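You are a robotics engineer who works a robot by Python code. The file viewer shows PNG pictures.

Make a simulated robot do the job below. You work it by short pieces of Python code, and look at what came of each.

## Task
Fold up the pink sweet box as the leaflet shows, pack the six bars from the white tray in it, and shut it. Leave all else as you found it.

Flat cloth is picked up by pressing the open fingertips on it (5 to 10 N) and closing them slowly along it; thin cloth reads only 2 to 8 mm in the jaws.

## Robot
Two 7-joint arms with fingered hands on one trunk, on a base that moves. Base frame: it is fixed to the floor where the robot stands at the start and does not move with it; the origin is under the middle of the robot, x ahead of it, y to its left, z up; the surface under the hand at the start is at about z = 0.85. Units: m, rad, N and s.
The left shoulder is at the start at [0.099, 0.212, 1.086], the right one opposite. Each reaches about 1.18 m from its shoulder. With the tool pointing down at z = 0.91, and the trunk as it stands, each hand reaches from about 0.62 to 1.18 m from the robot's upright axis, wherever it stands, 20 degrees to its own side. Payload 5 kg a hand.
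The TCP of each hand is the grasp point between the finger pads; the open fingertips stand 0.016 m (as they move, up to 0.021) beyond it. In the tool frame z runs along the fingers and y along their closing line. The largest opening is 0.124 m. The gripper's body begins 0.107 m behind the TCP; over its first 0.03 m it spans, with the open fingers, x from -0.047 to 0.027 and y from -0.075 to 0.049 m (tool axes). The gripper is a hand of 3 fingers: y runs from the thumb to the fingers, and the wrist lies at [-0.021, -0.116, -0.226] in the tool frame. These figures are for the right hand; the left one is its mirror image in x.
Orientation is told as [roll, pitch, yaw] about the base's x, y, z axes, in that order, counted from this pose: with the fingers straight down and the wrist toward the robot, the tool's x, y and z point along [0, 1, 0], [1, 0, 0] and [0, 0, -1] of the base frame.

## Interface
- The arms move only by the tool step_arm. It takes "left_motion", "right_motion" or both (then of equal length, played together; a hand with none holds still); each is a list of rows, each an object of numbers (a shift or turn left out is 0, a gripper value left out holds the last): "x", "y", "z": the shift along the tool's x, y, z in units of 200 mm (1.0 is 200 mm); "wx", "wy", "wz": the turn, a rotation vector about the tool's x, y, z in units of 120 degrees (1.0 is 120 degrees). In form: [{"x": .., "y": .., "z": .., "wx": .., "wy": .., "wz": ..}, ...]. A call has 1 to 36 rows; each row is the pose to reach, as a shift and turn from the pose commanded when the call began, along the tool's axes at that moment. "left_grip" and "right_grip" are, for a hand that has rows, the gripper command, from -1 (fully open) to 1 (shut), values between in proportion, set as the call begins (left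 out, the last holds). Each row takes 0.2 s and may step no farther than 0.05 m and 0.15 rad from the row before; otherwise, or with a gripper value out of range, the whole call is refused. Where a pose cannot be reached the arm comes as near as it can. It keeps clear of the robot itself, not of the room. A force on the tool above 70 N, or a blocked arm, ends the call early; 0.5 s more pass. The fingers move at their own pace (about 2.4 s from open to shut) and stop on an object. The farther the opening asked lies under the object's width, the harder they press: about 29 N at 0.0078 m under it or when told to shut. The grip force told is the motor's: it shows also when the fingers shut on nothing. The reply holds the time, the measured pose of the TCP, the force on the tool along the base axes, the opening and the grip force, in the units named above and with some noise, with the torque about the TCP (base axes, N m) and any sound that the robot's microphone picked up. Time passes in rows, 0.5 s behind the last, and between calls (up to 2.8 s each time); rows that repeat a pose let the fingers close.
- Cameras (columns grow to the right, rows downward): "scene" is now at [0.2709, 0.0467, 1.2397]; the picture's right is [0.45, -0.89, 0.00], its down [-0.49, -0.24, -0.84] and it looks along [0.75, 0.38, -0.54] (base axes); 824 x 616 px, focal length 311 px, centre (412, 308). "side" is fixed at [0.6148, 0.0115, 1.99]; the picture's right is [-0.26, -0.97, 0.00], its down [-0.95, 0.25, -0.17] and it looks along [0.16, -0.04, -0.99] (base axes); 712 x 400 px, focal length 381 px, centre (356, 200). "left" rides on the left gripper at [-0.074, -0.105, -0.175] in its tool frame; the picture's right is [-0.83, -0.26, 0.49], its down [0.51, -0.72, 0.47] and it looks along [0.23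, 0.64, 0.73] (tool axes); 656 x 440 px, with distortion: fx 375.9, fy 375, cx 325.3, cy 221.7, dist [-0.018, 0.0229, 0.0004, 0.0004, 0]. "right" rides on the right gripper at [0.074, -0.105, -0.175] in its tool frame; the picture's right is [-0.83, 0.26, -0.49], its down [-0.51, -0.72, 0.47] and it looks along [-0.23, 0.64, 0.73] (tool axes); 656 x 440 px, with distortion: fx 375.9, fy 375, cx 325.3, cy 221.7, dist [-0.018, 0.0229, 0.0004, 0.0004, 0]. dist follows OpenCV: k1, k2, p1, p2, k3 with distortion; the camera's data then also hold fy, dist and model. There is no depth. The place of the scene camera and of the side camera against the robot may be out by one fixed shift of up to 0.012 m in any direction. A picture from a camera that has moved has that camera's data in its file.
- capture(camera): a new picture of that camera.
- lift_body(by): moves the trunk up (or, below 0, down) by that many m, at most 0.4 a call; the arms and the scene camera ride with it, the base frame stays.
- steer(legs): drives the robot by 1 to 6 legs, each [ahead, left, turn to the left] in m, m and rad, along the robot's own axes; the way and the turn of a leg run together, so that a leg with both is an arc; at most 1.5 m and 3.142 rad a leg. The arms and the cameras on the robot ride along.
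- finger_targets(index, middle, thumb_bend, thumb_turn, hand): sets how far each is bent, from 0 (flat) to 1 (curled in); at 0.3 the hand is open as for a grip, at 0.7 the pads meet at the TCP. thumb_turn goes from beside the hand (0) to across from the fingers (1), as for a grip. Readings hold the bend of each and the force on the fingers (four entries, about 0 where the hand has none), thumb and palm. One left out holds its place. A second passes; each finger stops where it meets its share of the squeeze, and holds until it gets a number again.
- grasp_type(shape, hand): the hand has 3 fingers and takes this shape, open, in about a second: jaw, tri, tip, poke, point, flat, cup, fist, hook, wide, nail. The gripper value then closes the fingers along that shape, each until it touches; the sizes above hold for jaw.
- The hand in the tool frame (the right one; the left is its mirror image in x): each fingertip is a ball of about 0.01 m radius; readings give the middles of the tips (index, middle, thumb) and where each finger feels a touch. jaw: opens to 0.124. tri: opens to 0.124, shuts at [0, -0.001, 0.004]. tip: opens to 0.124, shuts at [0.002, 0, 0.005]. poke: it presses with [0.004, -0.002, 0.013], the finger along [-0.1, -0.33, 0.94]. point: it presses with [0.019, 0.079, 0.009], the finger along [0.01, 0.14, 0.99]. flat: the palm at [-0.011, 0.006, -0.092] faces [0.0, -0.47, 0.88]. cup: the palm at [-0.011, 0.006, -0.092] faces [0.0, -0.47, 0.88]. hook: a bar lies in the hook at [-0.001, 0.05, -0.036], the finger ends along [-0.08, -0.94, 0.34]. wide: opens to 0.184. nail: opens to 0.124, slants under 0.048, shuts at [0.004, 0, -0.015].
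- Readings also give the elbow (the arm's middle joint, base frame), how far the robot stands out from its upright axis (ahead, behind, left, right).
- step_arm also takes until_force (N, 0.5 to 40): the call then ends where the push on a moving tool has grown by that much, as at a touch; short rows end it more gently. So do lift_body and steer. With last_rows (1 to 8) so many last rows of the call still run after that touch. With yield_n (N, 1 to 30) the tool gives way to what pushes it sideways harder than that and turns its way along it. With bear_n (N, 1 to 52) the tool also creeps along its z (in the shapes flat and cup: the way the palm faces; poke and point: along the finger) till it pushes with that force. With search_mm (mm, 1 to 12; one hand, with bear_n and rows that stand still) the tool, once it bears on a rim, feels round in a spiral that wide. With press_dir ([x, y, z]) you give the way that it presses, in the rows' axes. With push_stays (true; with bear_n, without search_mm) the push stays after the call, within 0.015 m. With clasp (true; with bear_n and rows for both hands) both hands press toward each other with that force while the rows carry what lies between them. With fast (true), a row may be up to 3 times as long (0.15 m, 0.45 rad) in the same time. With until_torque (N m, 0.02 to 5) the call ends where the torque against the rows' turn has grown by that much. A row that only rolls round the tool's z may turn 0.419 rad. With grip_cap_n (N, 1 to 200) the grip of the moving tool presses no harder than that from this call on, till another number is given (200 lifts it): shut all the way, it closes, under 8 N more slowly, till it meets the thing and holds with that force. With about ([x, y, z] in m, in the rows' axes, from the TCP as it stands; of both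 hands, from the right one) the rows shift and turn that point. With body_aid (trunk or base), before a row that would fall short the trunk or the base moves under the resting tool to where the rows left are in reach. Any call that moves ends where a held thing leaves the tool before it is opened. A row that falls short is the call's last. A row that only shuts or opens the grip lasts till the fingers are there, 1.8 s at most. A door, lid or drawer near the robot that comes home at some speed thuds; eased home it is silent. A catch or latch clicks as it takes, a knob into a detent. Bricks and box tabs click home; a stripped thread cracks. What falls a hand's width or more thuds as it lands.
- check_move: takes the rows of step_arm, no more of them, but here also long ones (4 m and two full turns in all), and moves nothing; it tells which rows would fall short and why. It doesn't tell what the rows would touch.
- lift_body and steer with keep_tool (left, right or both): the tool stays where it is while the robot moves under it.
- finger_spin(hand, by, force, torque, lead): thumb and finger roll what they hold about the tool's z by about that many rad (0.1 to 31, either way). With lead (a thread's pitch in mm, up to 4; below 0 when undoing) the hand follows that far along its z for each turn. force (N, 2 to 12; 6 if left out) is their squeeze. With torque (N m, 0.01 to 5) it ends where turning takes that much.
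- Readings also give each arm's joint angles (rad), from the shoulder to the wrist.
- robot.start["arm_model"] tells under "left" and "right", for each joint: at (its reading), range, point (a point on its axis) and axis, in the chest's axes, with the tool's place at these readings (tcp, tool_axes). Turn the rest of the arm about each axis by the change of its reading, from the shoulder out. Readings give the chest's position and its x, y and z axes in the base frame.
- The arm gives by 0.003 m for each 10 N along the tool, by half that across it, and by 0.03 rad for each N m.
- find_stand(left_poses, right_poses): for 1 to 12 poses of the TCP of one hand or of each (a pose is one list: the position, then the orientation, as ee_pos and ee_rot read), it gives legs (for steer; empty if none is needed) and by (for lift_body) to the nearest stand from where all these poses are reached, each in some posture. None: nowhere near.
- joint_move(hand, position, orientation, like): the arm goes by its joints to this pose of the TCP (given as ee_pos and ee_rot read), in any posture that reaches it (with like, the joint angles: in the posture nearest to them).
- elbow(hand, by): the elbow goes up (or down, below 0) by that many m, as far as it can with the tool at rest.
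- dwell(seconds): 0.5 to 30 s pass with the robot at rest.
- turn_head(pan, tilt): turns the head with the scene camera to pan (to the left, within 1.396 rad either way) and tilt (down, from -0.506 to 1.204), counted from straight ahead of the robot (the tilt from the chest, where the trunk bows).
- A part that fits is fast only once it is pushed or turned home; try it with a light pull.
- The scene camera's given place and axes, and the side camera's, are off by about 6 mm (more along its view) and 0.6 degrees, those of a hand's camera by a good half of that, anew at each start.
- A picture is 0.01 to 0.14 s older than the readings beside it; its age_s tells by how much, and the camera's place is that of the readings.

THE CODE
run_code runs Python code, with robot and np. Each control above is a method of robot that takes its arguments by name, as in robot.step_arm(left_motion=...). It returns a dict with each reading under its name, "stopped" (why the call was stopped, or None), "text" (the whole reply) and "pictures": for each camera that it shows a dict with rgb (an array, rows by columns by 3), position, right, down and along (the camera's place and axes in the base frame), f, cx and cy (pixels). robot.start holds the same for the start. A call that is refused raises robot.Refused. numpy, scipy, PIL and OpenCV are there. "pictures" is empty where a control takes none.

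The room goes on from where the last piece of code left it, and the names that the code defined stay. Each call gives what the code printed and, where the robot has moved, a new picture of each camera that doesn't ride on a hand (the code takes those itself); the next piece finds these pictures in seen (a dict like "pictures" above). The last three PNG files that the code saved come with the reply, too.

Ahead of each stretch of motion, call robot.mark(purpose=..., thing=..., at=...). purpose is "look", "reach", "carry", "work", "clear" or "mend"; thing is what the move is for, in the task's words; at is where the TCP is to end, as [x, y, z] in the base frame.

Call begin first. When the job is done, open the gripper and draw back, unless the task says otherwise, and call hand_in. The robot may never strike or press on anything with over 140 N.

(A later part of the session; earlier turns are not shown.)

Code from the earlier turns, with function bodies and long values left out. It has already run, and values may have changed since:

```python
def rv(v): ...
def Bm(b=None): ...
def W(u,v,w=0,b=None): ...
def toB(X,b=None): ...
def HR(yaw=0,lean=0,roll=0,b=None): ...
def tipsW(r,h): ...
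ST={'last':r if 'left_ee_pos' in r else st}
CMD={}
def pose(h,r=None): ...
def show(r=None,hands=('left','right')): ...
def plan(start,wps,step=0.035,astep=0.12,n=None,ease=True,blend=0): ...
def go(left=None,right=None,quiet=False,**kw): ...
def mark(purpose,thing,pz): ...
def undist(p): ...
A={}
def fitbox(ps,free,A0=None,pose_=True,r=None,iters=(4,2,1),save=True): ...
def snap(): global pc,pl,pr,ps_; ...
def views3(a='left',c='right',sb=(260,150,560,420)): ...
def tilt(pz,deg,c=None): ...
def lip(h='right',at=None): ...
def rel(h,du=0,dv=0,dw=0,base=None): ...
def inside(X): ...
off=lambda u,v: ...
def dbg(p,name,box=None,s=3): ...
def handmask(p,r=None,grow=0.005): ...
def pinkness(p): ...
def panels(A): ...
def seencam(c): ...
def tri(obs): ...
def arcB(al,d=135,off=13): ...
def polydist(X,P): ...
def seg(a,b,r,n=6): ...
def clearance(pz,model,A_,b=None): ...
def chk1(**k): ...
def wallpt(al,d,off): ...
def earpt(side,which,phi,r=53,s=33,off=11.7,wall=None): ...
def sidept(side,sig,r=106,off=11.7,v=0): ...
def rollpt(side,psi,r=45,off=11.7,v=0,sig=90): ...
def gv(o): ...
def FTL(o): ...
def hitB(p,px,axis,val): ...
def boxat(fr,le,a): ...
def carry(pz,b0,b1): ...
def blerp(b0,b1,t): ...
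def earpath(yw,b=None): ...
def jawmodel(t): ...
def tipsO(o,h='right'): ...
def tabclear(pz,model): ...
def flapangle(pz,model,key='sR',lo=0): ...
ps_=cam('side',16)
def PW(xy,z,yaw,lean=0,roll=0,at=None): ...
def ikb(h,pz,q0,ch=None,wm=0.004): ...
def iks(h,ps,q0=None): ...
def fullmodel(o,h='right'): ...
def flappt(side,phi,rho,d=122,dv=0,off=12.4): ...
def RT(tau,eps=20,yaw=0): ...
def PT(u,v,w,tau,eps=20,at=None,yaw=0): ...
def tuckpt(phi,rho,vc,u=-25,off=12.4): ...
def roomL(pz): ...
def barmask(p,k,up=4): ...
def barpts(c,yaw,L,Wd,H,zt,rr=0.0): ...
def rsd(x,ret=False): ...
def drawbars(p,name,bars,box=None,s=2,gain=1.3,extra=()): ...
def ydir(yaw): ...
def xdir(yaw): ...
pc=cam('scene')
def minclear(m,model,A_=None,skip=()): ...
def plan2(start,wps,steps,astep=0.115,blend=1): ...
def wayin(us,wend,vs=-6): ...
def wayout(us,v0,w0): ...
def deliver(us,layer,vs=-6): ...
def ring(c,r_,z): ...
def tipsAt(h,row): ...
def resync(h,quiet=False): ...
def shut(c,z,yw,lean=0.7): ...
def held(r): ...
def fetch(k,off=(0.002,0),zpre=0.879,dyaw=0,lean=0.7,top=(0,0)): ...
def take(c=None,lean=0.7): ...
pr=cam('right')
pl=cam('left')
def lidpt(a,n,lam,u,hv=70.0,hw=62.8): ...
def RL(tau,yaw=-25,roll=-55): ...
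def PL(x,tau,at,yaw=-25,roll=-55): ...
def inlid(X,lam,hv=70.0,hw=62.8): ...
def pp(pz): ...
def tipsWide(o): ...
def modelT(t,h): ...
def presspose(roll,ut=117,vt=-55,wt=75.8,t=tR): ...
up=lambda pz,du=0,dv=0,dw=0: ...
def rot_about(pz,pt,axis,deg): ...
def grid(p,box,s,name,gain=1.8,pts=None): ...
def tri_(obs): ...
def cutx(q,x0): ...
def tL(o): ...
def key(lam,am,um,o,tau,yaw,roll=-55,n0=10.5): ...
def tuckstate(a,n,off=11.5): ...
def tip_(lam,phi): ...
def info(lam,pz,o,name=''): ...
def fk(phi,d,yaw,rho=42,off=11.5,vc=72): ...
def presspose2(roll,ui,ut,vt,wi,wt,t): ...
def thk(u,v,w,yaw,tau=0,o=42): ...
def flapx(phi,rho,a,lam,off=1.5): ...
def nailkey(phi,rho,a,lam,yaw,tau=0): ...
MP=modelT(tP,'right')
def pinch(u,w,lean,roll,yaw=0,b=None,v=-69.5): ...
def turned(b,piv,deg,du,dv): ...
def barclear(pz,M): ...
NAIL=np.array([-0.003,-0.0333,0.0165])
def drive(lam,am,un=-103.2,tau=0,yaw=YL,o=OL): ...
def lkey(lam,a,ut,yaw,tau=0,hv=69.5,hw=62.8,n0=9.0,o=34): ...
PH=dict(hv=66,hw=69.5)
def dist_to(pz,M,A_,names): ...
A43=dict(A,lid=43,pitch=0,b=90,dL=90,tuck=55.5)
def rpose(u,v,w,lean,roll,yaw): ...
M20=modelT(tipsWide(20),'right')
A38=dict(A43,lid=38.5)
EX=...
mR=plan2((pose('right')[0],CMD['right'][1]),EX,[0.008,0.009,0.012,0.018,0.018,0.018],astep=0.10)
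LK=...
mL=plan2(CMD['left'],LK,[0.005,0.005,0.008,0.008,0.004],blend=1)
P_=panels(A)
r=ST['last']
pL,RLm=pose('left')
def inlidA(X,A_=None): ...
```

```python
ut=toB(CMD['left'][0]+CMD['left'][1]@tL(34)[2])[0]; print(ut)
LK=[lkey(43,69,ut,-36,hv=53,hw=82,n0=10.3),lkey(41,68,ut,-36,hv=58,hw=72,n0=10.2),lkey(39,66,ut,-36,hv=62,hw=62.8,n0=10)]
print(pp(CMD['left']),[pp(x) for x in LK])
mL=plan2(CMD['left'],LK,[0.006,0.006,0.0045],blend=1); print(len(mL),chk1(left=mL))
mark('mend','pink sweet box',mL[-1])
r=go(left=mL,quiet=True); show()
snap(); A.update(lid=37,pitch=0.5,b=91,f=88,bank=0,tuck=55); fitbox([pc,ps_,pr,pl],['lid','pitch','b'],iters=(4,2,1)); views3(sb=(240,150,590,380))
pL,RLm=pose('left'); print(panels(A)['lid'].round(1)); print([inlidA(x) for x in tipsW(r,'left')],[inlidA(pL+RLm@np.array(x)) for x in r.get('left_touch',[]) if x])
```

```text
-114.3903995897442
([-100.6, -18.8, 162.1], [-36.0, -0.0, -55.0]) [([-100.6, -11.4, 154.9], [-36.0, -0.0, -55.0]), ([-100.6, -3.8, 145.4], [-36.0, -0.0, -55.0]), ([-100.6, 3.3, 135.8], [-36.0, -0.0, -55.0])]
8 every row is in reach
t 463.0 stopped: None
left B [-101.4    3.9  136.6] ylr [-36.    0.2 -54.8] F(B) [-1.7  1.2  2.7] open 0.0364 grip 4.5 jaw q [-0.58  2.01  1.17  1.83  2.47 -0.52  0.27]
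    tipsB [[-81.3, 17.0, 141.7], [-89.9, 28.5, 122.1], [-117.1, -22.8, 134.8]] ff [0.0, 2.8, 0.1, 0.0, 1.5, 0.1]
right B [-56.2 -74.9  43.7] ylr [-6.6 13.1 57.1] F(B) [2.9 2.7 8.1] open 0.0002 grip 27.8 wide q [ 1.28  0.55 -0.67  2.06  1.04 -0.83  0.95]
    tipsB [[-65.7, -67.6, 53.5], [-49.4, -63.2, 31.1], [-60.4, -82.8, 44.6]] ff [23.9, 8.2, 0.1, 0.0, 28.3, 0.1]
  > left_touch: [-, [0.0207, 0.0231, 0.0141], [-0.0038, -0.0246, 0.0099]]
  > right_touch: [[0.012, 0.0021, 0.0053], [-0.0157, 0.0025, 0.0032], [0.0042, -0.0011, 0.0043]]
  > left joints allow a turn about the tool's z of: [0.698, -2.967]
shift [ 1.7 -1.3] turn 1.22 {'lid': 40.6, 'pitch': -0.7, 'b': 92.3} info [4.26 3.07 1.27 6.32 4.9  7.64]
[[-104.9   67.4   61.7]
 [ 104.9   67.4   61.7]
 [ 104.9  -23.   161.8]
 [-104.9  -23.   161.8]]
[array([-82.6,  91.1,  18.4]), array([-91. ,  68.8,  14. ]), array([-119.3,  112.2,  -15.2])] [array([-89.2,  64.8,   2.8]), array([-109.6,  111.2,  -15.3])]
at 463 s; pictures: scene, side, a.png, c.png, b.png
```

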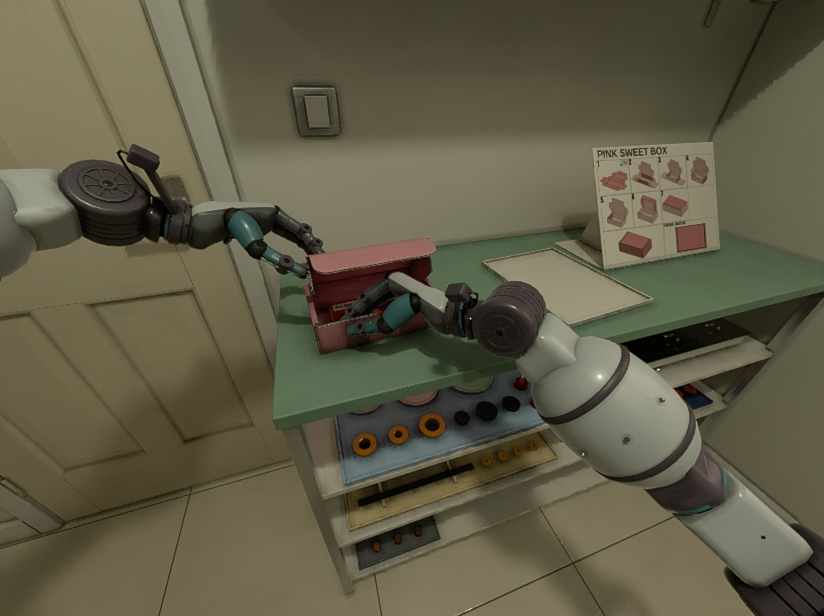

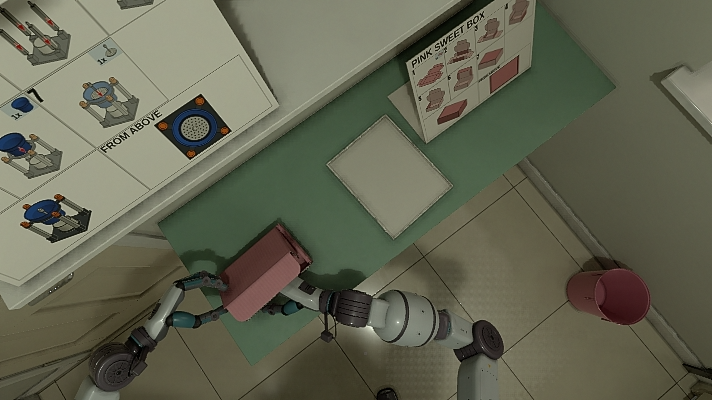

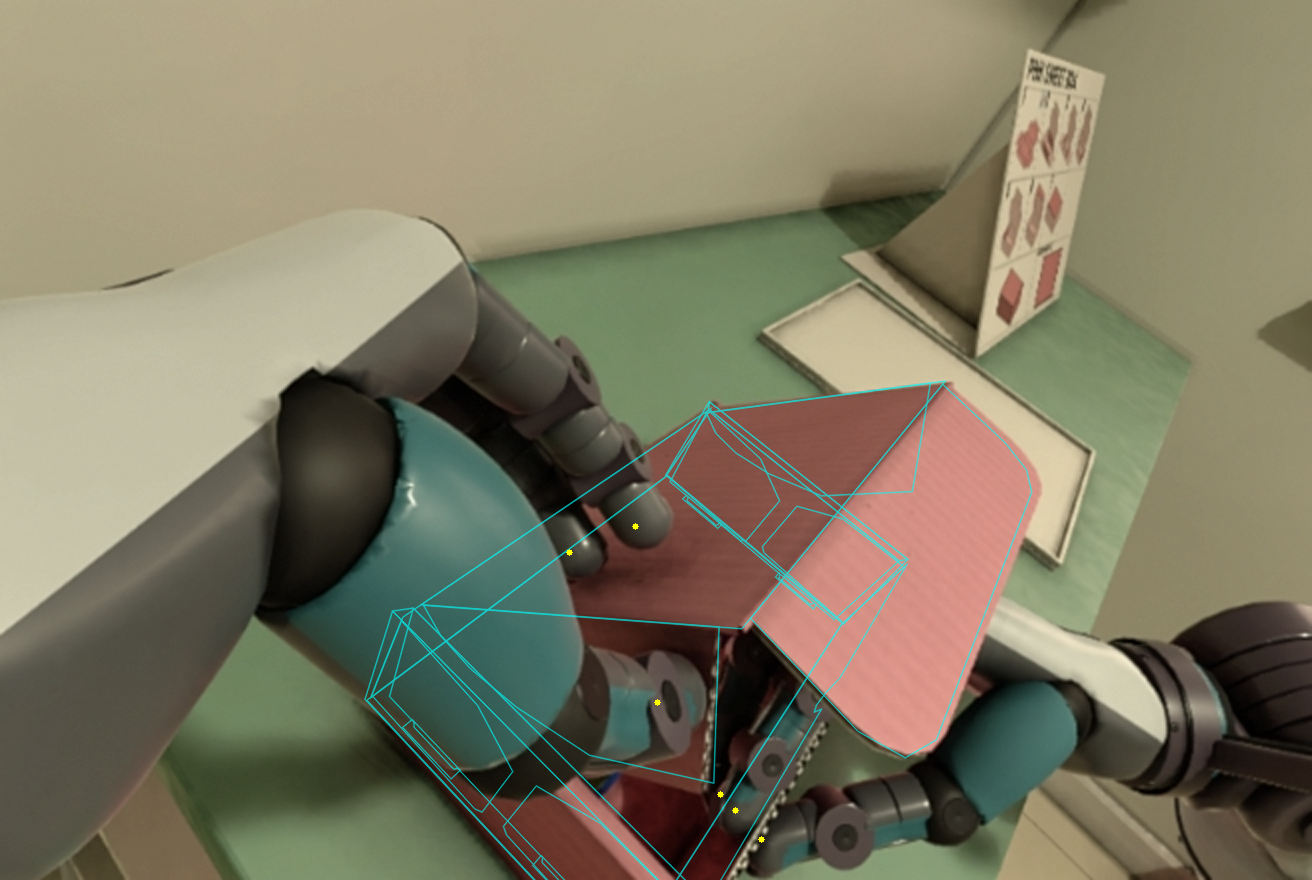

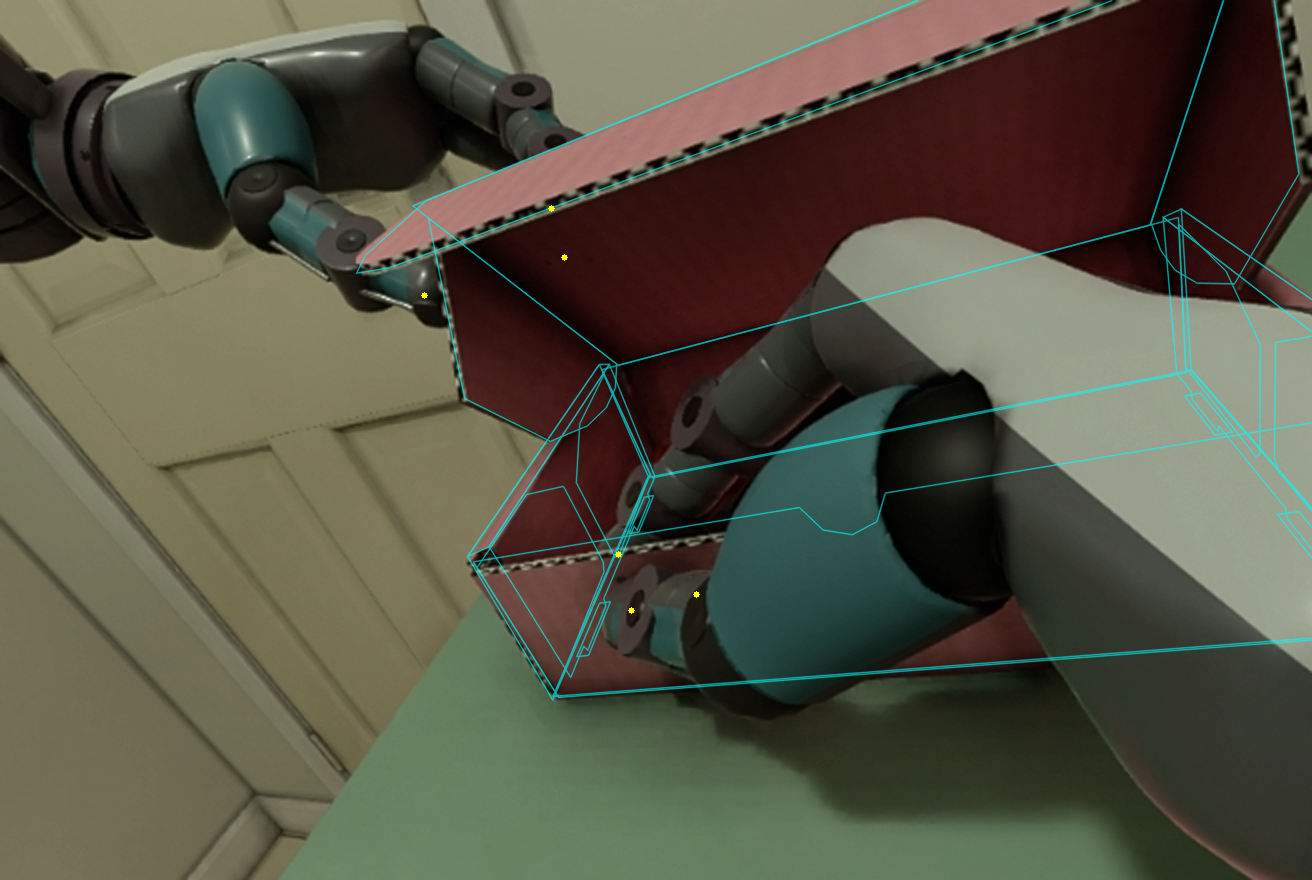

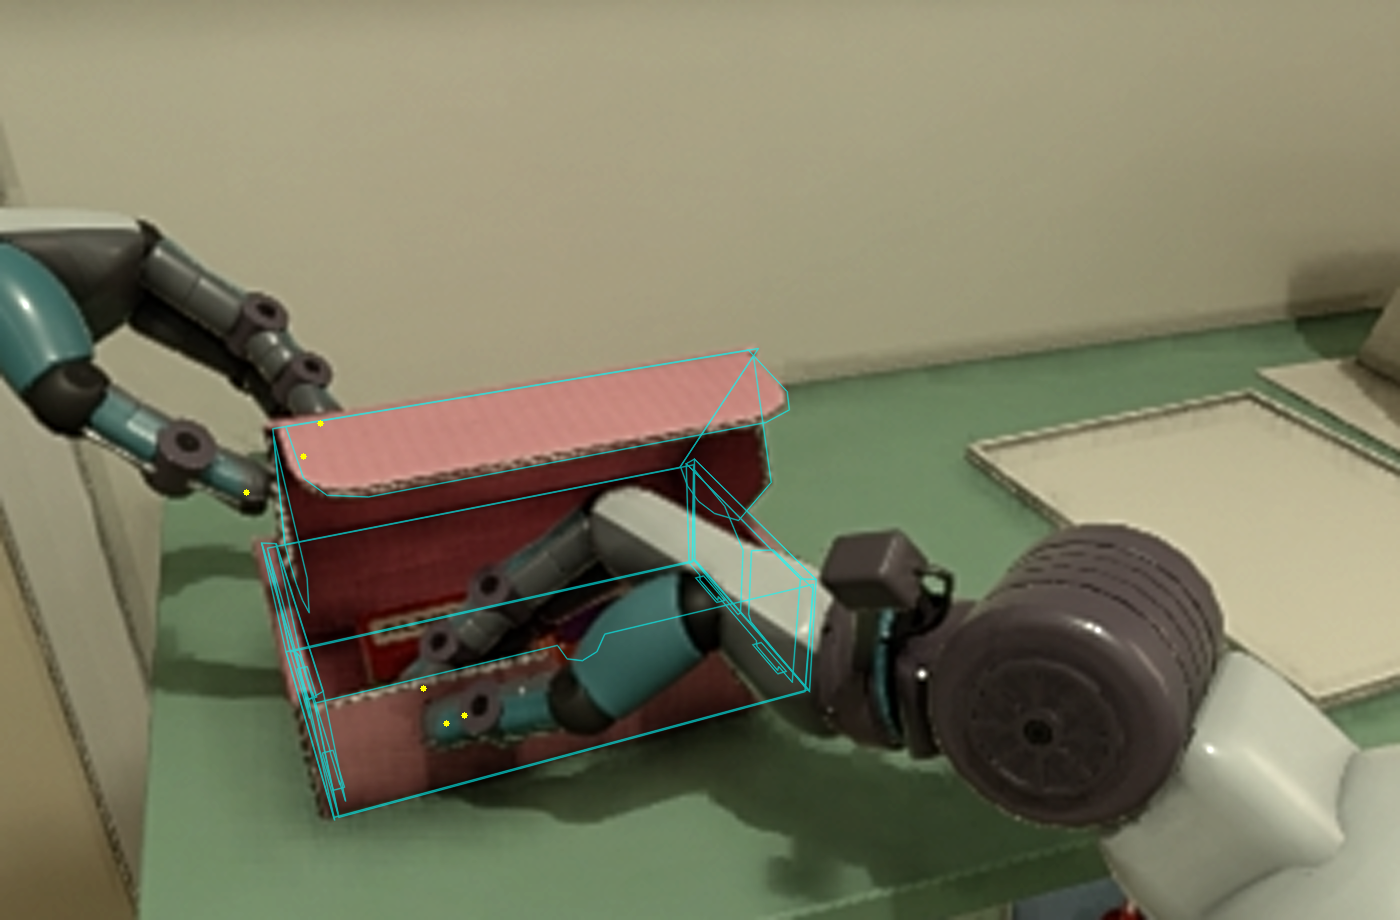

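```python
resync('right'); A.update(pitch=0,f=86,lid=A['lid']+A['pitch']); fitbox([pc,ps_,pr,pl],['lid','tuck'],iters=(2,1))
P_=panels(A); MX=modelT(tipsWide(16),'right')
Xs=np.array([p for k in MX for p,r_ in MX[k]]); Rs_=np.array([r_ for k in MX for p,r_ in MX[k]])
def cl2(pz):
    X=toB(pz[0]+Xs@pz[1].T)
    top=min((polydist(X,P_[n])-Rs_-1.5).min() for n in ('lid','tuck','dR')); low=min((polydist(X,P_[n])-Rs_-1.5).min() for n in ('f','pR'))
    return top,low
st=(pose('right')[0],CMD['right'][1])
x0=np.array([-55,-74,59,15,62,-11, -52,-75,74,20,68,-16, -52,-88,81,24,68,-21, -54,-116,90,32,58,-22.])
def mk(x): return [rpose(*x[i:i+6]) for i in range(0,24,6)]
def score(x):
    m=plan(st,mk(x),step=0.007,astep=0.06,ease=False); c=np.array([cl2(p) for p in m])
    return min(c[:,0].min()-3,c[2:,1].min()+1,9)-0.02*np.abs(x-x0).sum(),c
rng=np.random.default_rng(0); best=x0.copy(); bs,bc=score(best); print(bs,bc.min(0))
import time; t0=time.time()
while time.time()-t0<40:
    x=best+rng.normal(size=24)*2*(rng.random(24)<0.25); s_,c_=score(x)
    if s_>bs: best,bs,bc=x,s_,c_
print(bs,best.reshape(4,6).round(0),bc.round(0).T)
```

```text
right cmd [-60.7 -74.1  36.6] [-7.6 13.  57. ] meas [-59.4 -72.4  43.7] [-7.8 13.1 57.1]
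shift [-0.3  1.1] turn 0.15 {'lid': 40.8, 'tuck': 49.1} info [4.28 3.1  1.2  6.65 0.99]
1.4547348742739743 [6.206 0.455]
6.322757967528811 [[ -55.  -75.   56.   13.   63.   -9.]
 [ -50.  -77.   75.   19.   73.  -14.]
 [ -53.  -83.   81.   36.   73.  -22.]
 [ -58. -114.   91.   30.   59.  -22.]] [[23. 21. 19. 17. 15. 13. 11. 11. 11. 13. 14. 13. 12. 12. 13. 15.]
 [ 6.  5.  6.  7.  7.  7.  7.  7.  7.  8.  9.  7.  7.  9. 13. 18.]]
at 463 s; pictures: scene, side
```

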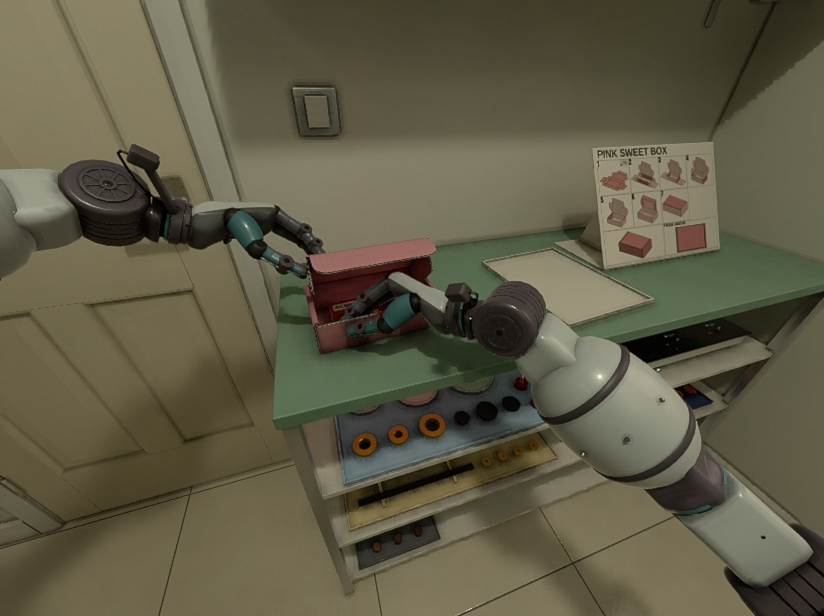

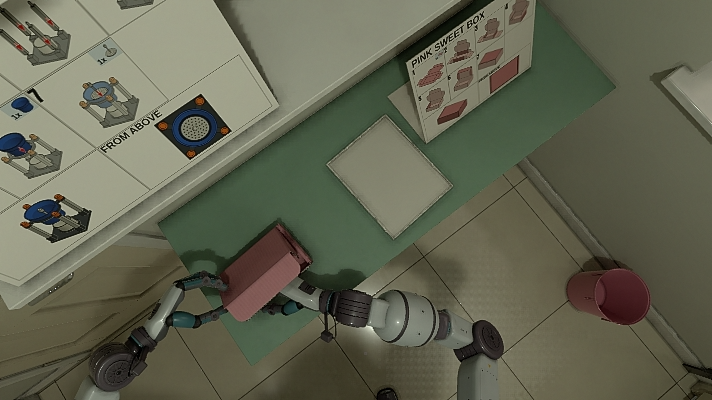

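```python
tS=np.array([[0.008,0.010,0.005],[-0.016,0.010,0.005],[0,-0.011,0.004]]); MS=modelT(tS,'right')
HV=67.5
def tuckx(lam,phi,rho,off,u,hv=None):
    hv=hv or HV; l=np.radians(lam); f=np.radians(lam+phi)
    return np.array([u,hv-135.2*np.sin(l)-rho*np.sin(f)+off*np.cos(f),62.8+135.2*np.cos(l)+rho*np.cos(f)+off*np.sin(f)])
def rkey(lam,phi,rho,lean=46,roll=32,yaw=-18,u=-66,off=12.5):
    R=rpose(0,0,0,lean,roll,yaw)[1]; return W(*tuckx(lam,phi,rho,off,u))-R@tS[1],R
RK=[(59,55,46,26),(59,55,44,12.5),(59,72,42,12.5),(59,90,39,12.5),(59,106,36,12.5),(65,106,33,12.5),(70,103,29,12.5)]
RKP=[rkey(l,p,rh,off=of) for l,p,rh,of in RK]
for (l,p,rh,of),pz in zip(RK,RKP):
    A_=dict(A,lid=l-1.5,b=91.5,tuck=p,f=87); P2=panels(A_)
    print(l,p,pp(pz),toB(pz[0]+tS@pz[1].T).round(0).tolist(),[dist_to(pz,{k:MS[k]},A_,('tuck','lid'))[0] for k in('idx','mid','th')],dist_to(pz,MS,A_,('f','pL')),toB(pz[0]+pz[1]@np.array([-0.021,-0.116,-0.226])).round(0))
EX=[rpose(-56,-75,56,13,63,-9),rpose(-51,-77,75,21,72,-14),rpose(-53,-85,82,30,72,-20),rpose(-58,-118,92,35,59,-22),rpose(-68,-136,112,42,44,-20)]
mR=[up(st,-0.5,-1,-1),up(st,0,-1.5,1)]+plan2(up(st,0,-1.5,1),EX,[0.008,0.009,0.010,0.018,0.02],astep=0.11)
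print(np.array([cl2(p) for p in mR]).round(0).T)
print(len(mR),chk1(right=mR+plan(mR[-1],RKP,step=0.04,ease=False)))
```

```text
59 55 ([-81.4, -112.9, 139.1], [-18.0, 46.0, 32.0]) [[-88.0, -103.0, 146.0], [-66.0, -101.0, 137.0], [-85.0, -117.0, 129.0]] [23.2, 14.1, 13.2] (66.8, 'th', 'f') [ -16. -356.  181.]
59 55 ([-81.4, -105.6, 127.6], [-18.0, 46.0, 32.0]) [[-88.0, -96.0, 135.0], [-66.0, -94.0, 126.0], [-85.0, -110.0, 117.0]] [9.7, 0.6, 0.1] (53.1, 'th', 'f') [ -16. -348.  170.]
59 72 ([-81.4, -100.2, 116.0], [-18.0, 46.0, 32.0]) [[-88.0, -91.0, 123.0], [-66.0, -88.0, 114.0], [-85.0, -105.0, 106.0]] [9.1, 0.8, 4.5] (40.5, 'th', 'f') [ -16. -343.  158.]
59 90 ([-81.4, -91.1, 107.1], [-18.0, 46.0, 32.0]) [[-88.0, -82.0, 114.0], [-66.0, -79.0, 105.0], [-85.0, -95.0, 97.0]] [7.6, 1.0, 9.5] (28.0, 'th', 'f') [ -16. -334.  149.]
59 106 ([-81.4, -81.7, 102.5], [-18.0, 46.0, 32.0]) [[-88.0, -72.0, 110.0], [-66.0, -70.0, 101.0], [-85.0, -86.0, 92.0]] [5.8, 1.2, 13.6] (19.4, 'th', 'f') [ -16. -324.  145.]
65 106 ([-81.4, -84.5, 90.9], [-18.0, 46.0, 32.0]) [[-88.0, -75.0, 98.0], [-66.0, -73.0, 89.0], [-85.0, -89.0, 81.0]] [5.0, 1.2, 14.9] (11.2, 'th', 'f') [ -16. -327.  133.]
70 103 ([-81.4, -87.4, 83.4], [-18.0, 46.0, 32.0]) [[-88.0, -78.0, 91.0], [-66.0, -75.0, 82.0], [-85.0, -92.0, 73.0]] [4.7, 1.3, 15.3] (7.1, 'mid', 'f') [ -16. -330.  125.]
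[[26. 24. 22. 21. 17. 14. 10. 11. 12. 14. 20. 26. 28. 32.]
 [ 5.  4.  5.  5.  7.  7.  6.  5.  5. 13. 24. 36. 47. 55.]]
14 every row is in reach
at 463 s; pictures: scene, side
```

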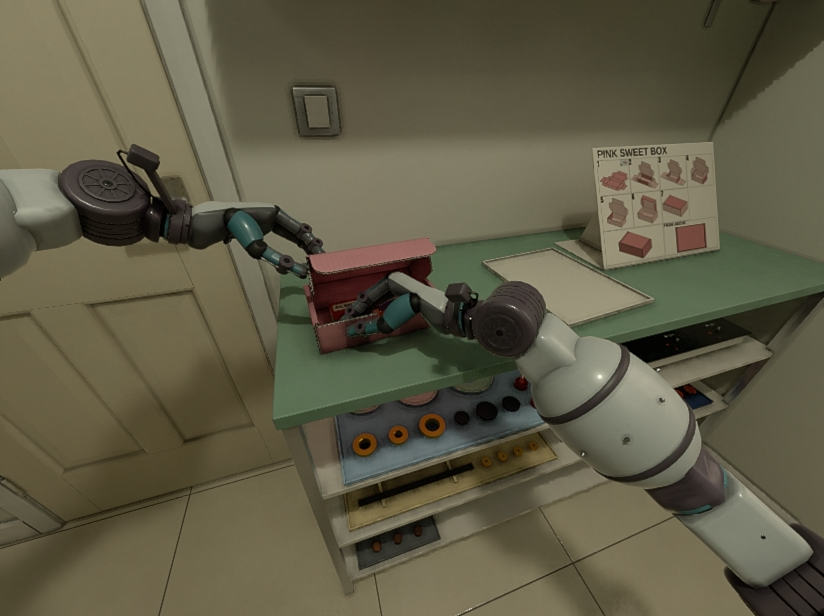

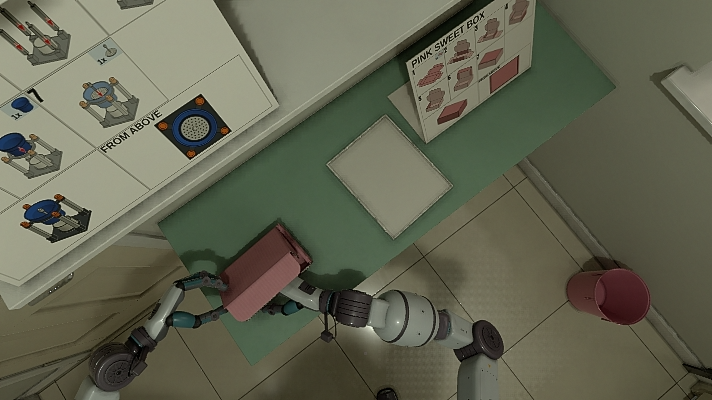

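```python
mR=[up(st,-0.5,-1,-3),up(st,0,-1.5,-1),up(st,0,-1.5,0.5)]+plan2(up(st,0,-1.5,0.5),EX,[0.008,0.009,0.010,0.018,0.02],astep=0.11)
print(chk1(right=mR))
mark('clear','pink sweet box',mR[-1])
r=go(right=mR,right_grip=1-2*17/184,quiet=True); show()
snap(); A.update(tuck=55,f=88,lid=A['lid']-2); fitbox([pc,ps_,pr,pl],['lid','b','tuck'],iters=(4,2,1)); views3(sb=(240,150,590,380))
pL,RLm=pose('left'); print(panels(A)['lid'].round(1)); print([inlidA(x) for x in tipsW(r,'left')],[inlidA(pL+RLm@np.array(x)) for x in r.get('left_touch',[]) if x])
```

```text
every row is in reach
t 466.5 stopped: None
left B [-102.7    6.5  136.4] ylr [-37.3   0.2 -54.8] F(B) [-0.2  1.7  3.2] open 0.0316 grip 0.7 jaw q [-0.58  2.01  1.17  1.84  2.47 -0.52  0.27]
    tipsB [[-82.0, 18.6, 140.3], [-91.8, 29.4, 121.4], [-118.1, -19.3, 134.2]] ff [0.1, 3.0, 0.0, 0.1, 1.3, 0.0]
right B [ -68.  -137.7  112. ] ylr [-20.2  42.1  44.2] F(B) [ 0.1  0.2 -0.4] open 0.0165 grip 0.0 wide q [ 1.02  0.35 -0.53  2.43  0.26 -0.98  0.88]
    tipsB [[-72.4, -123.6, 126.3], [-52.4, -119.3, 113.2], [-74.8, -147.7, 97.3]] ff [0.0, 0.0, 0.0, 0.1, 0.0, 0.0]
  > left_touch: [-, [0.0209, 0.0216, 0.0157], [-0.0043, -0.0237, 0.0093]]
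  > right joints allow a turn about the tool's z of: [1.222, -1.047]
shift [-1.1 -4.8] turn -0.56 {'lid': 43.9, 'b': 88.4, 'tuck': 51.8} info [2.84 3.64 1.61 5.19 6.77 1.59]
[[-104.9   70.8   63.5]
 [ 104.9   70.8   63.5]
 [ 104.9  -20.   163.2]
 [-104.9  -20.   163.2]]
[array([-81.1,  89.3,  16.1]), array([-91.1,  68.1,  11.2]), array([-116.9,  110.5,  -16.4])] [array([-88.1,  64. ,  -0.8]), array([-107.8,  110.1,  -15.5])]
at 466 s; pictures: scene, side, a.png, c.png, b.png
```

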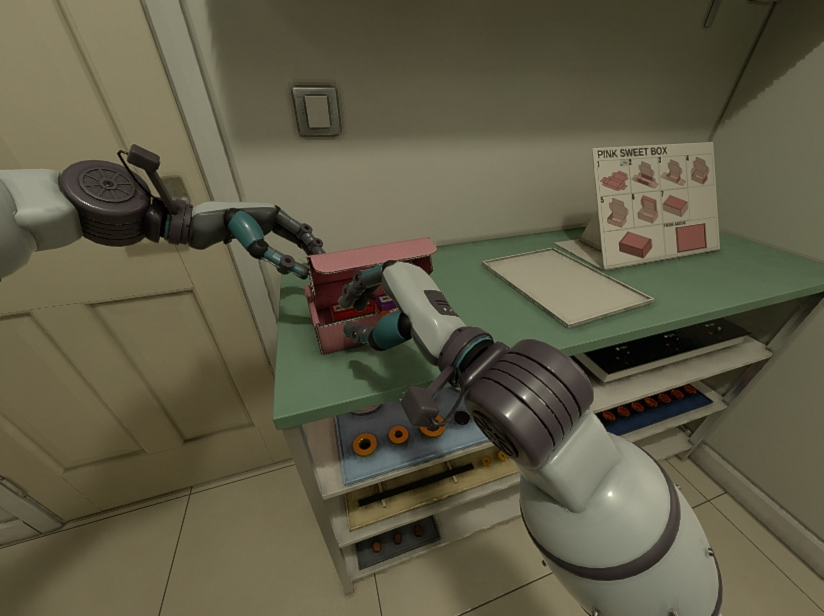

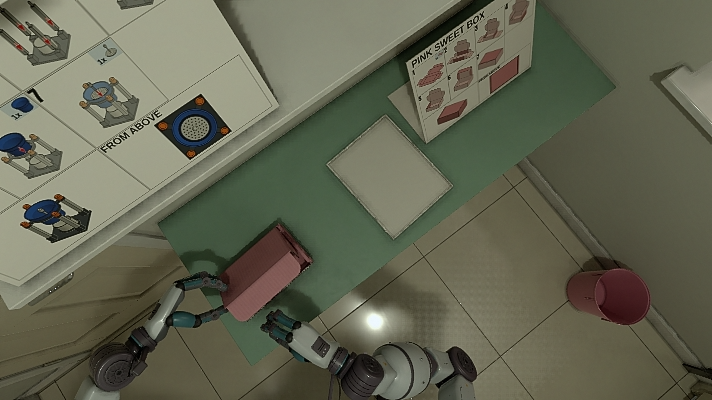

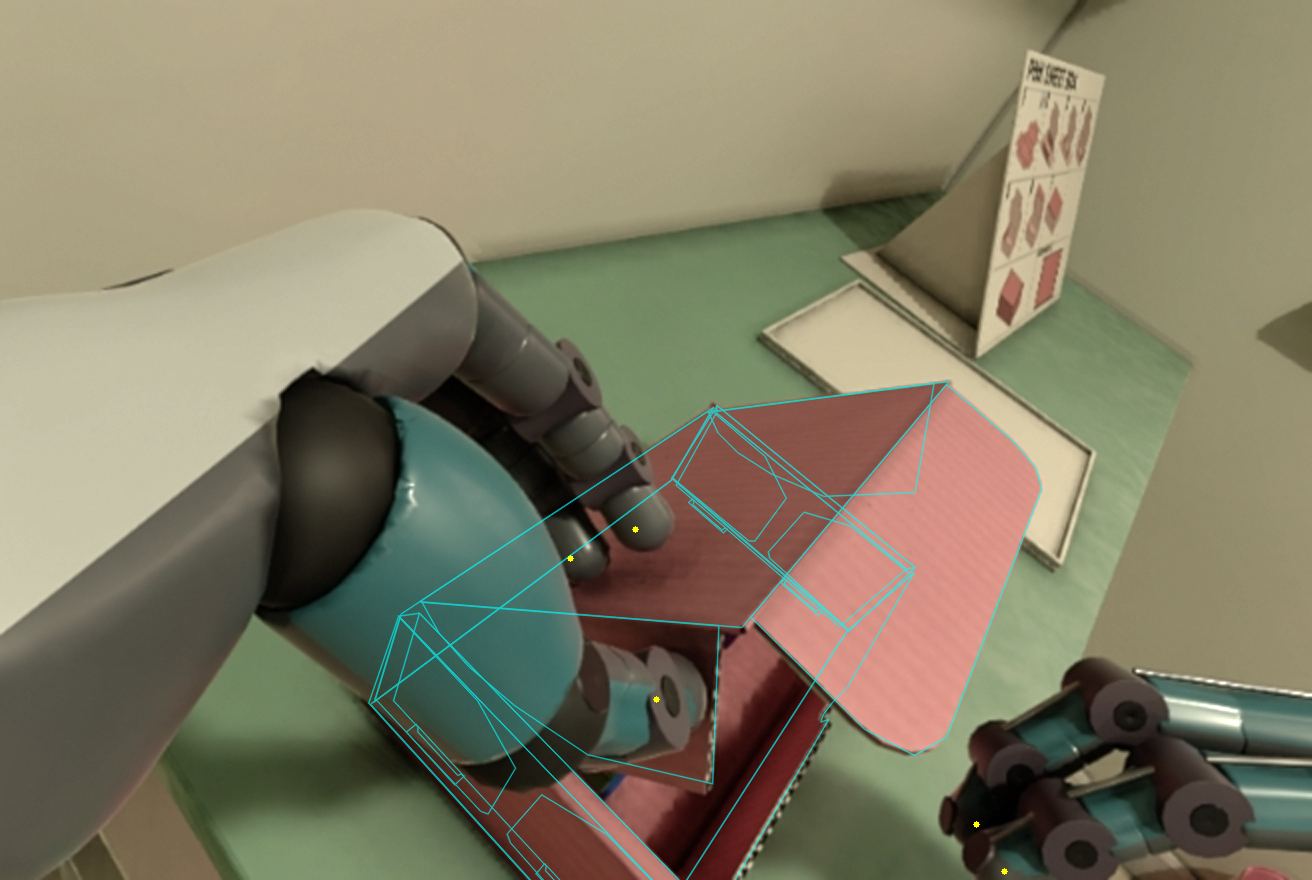

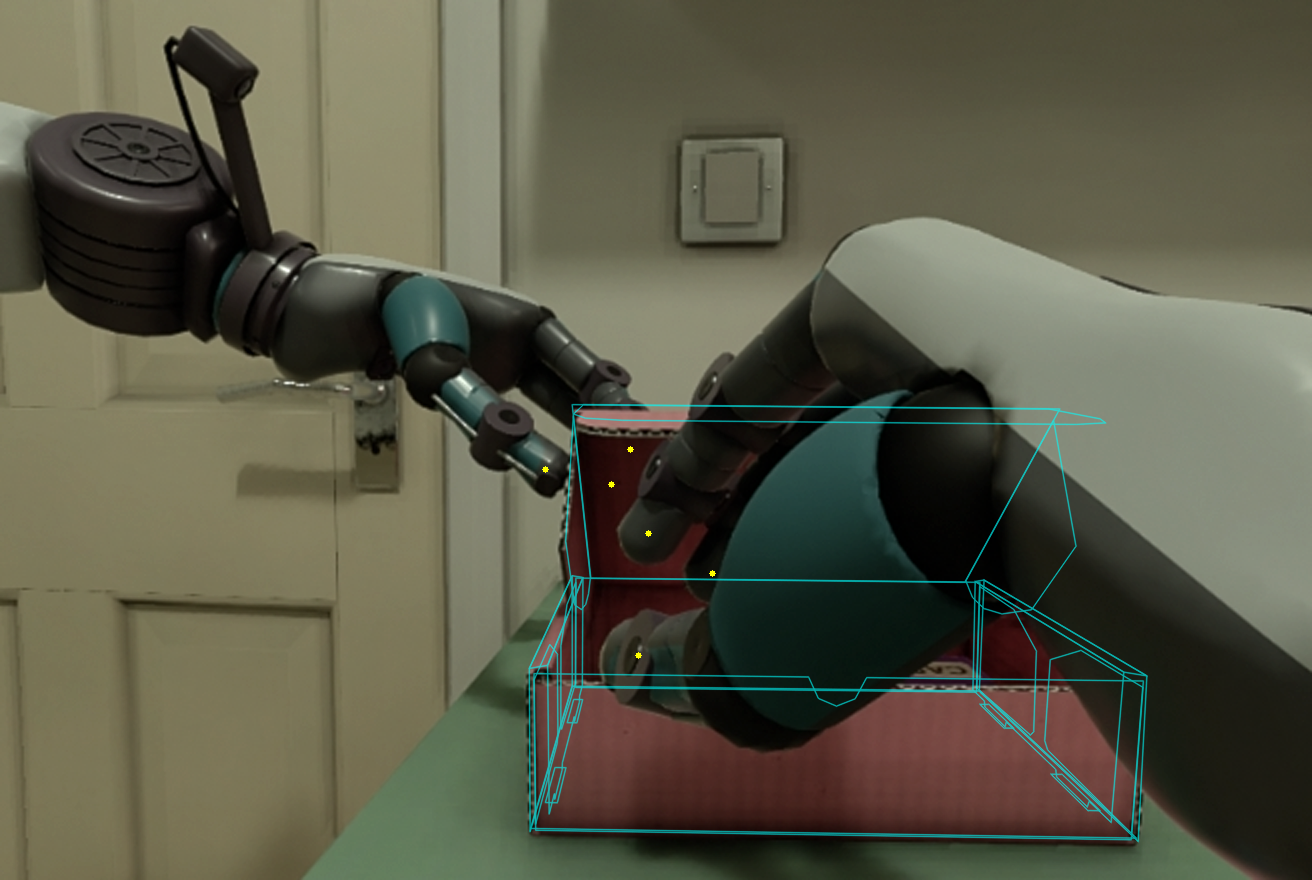

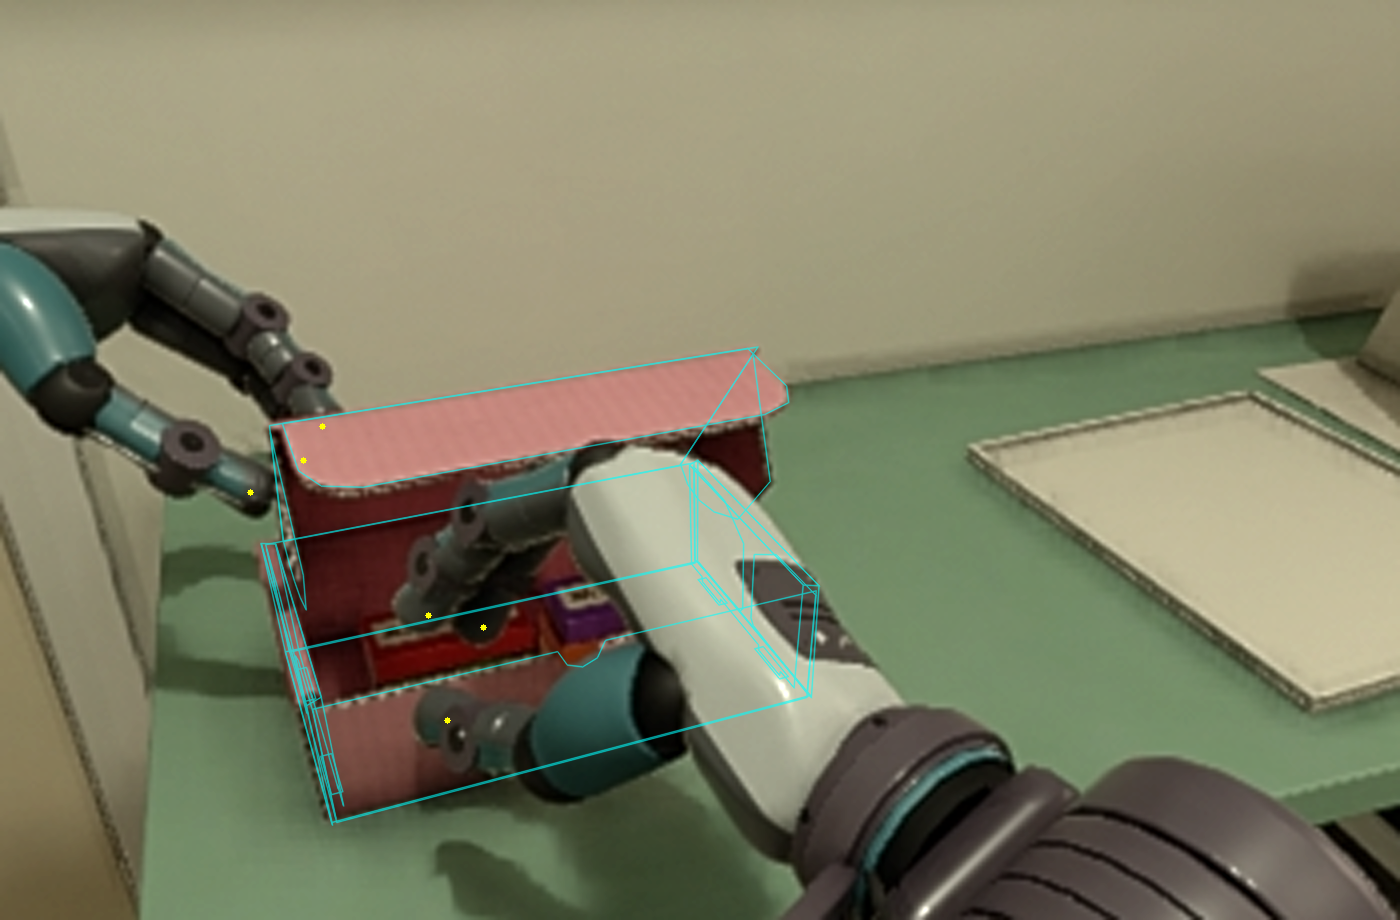

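```python
resync('left'); resync('right')
def arcL(c,tp,degs,hv=70,hw=63,da=0,dn=0):
    # c: commanded pose; tp: touch point in the tool frame; turn that point about the lid's hinge, orientation fixed
    x=toB(c[0]+c[1]@tp); rad=np.hypot(x[1]-hv,x[2]-hw); th=np.arctan2(hv-x[1],x[2]-hw); out=[]
    for d in degs:
        f=d/degs[-1]; t=th+np.radians(d); rr=rad+da*f
        out.append((W(x[0],hv-rr*np.sin(t)+dn*f*np.cos(t),hw+rr*np.cos(t)+dn*f*np.sin(t))-c[1]@tp,c[1]))
    return out
TPL=np.array([0.0209,0.0216,0.0157])
degs=np.array([1,3.2,6,9,12,14.6,16.4,17.2])
mL=arcL(CMD['left'],TPL,degs,da=-1.2,dn=-0.4)
HV=69.5
wait=up(rkey(59,55,46,off=26),2,-17,-3)
mR=plan(CMD['right'],[wait],n=len(mL))
for d,pl_,pr_ in zip(degs,mL,mR):
    A_=dict(A,lid=42.3+d,b=90,tuck=53); print(pp(pl_),pp(pr_),dist_to(pr_,MX,A_,('tuck','lid')))
print(chk1(left=mL,right=mR))
mark('work','lid',mL[-1])
r=go(left=mL,right=mR,right_grip=1)
snap(); A.update(lid=59,b=90,tuck=54); fitbox([pc,ps_,pr,pl],['lid','b','tuck'],iters=(4,2,1)); views3(sb=(240,150,590,380))
pL,RLm=pose('left'); print(panels(A)['lid'].round(1)); print([inlidA(x) for x in tipsW(r,'left')],[inlidA(pL+RLm@np.array(x)) for x in r.get('left_touch',[]) if x])
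```

```text
left cmd [-101.1    9.6  135.8] [-36.8   0.  -55. ] meas [-101.7   10.3  136.4] [-36.8   0.2 -54.8]
right cmd [ -65.5 -131.8  112.2] [-19.4  42.   44. ] meas [ -65.6 -133.6  112. ] [-19.6  42.1  44.2]
([-101.1, 8.8, 135.0], [-36.8, 0.0, -55.0]) ([-66.3, -131.5, 113.5], [-19.4, 42.2, 43.3]) (27.4, 'mid', 'tuck')
([-101.1, 7.2, 133.1], [-36.8, 0.0, -55.0]) ([-68.0, -131.1, 116.4], [-19.3, 42.7, 41.9]) (21.2, 'mid', 'tuck')
([-101.1, 5.2, 130.6], [-36.8, 0.0, -55.0]) ([-70.2, -130.5, 120.3], [-19.1, 43.4, 40.0]) (16.0, 'mid', 'tuck')
([-101.1, 3.2, 127.9], [-36.8, 0.0, -55.0]) ([-72.4, -129.8, 124.1], [-18.9, 44.0, 38.1]) (8.7, 'mid', 'tuck')
([-101.1, 1.4, 125.0], [-36.8, 0.0, -55.0]) ([-74.7, -129.2, 128.0], [-18.6, 44.7, 36.2]) (5.1, 'mid', 'tuck')
([-101.1, -0.1, 122.5], [-36.8, 0.0, -55.0]) ([-76.9, -128.6, 131.9], [-18.3, 45.3, 34.2]) (10.6, 'mid', 'tuck')
([-101.1, -1.0, 120.7], [-36.8, 0.0, -55.0]) ([-78.6, -128.1, 134.8], [-18.1, 45.8, 32.7]) (17.4, 'mid', 'tuck')
([-101.1, -1.4, 119.9], [-36.8, 0.0, -55.0]) ([-79.4, -127.9, 136.1], [-18.0, 46.0, 32.0]) (20.7, 'mid', 'tuck')
every row is in reach
t 468.5 stopped: None
left B [-101.3    0.3  121. ] ylr [-36.7   0.3 -54.9] F(B) [0.8 1.7 3.6] open 0.0306 grip 1.0 jaw q [-0.6   2.    1.15  1.87  2.45 -0.49  0.26]
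    tipsB [[-80.8, 12.6, 125.0], [-91.0, 21.7, 106.4], [-116.3, -24.3, 119.2]] ff [0.0, 4.8, 0.1, 0.0, 0.2, 0.0]
right B [ -79.7 -128.2  136. ] ylr [-18.1  45.8  31.9] F(B) [ 0.1 -0.3  0.6] open 0.0 grip 28.0 wide q [ 1.12  0.26 -0.62  2.46  0.04 -1.2   0.83]
    tipsB [[-88.3, -120.4, 140.7], [-66.9, -122.6, 130.9], [-81.3, -130.4, 132.2]] ff [0.0, 0.0, 0.1, 0.1, 0.0, 0.0]
  > left_touch: [-, [0.0207, 0.0211, 0.0149], -]
  > left joints allow a turn about the tool's z of: [0.698, -2.967]
  > right joints allow a turn about the tool's z of: [1.222, -1.396]
shift [-0.6 -0.7] turn -0.17 {'lid': 61.4, 'b': 87.5, 'tuck': 51.0} info [3.03 3.53 1.58 4.06 4.92 1.92]
[[-104.9   71.8   63.5]
 [ 104.9   71.8   63.5]
 [ 104.9  -43.7  133. ]
 [-104.9  -43.7  133. ]]
[array([-80.2,  82.1,  22.4]), array([-90.4,  64.7,  11.1]), array([-115.6,  110.8,   -1.7])] [array([-87.8,  63.1,  -0.5])]
at 469 s; pictures: scene, side, a.png, c.png, b.png
```

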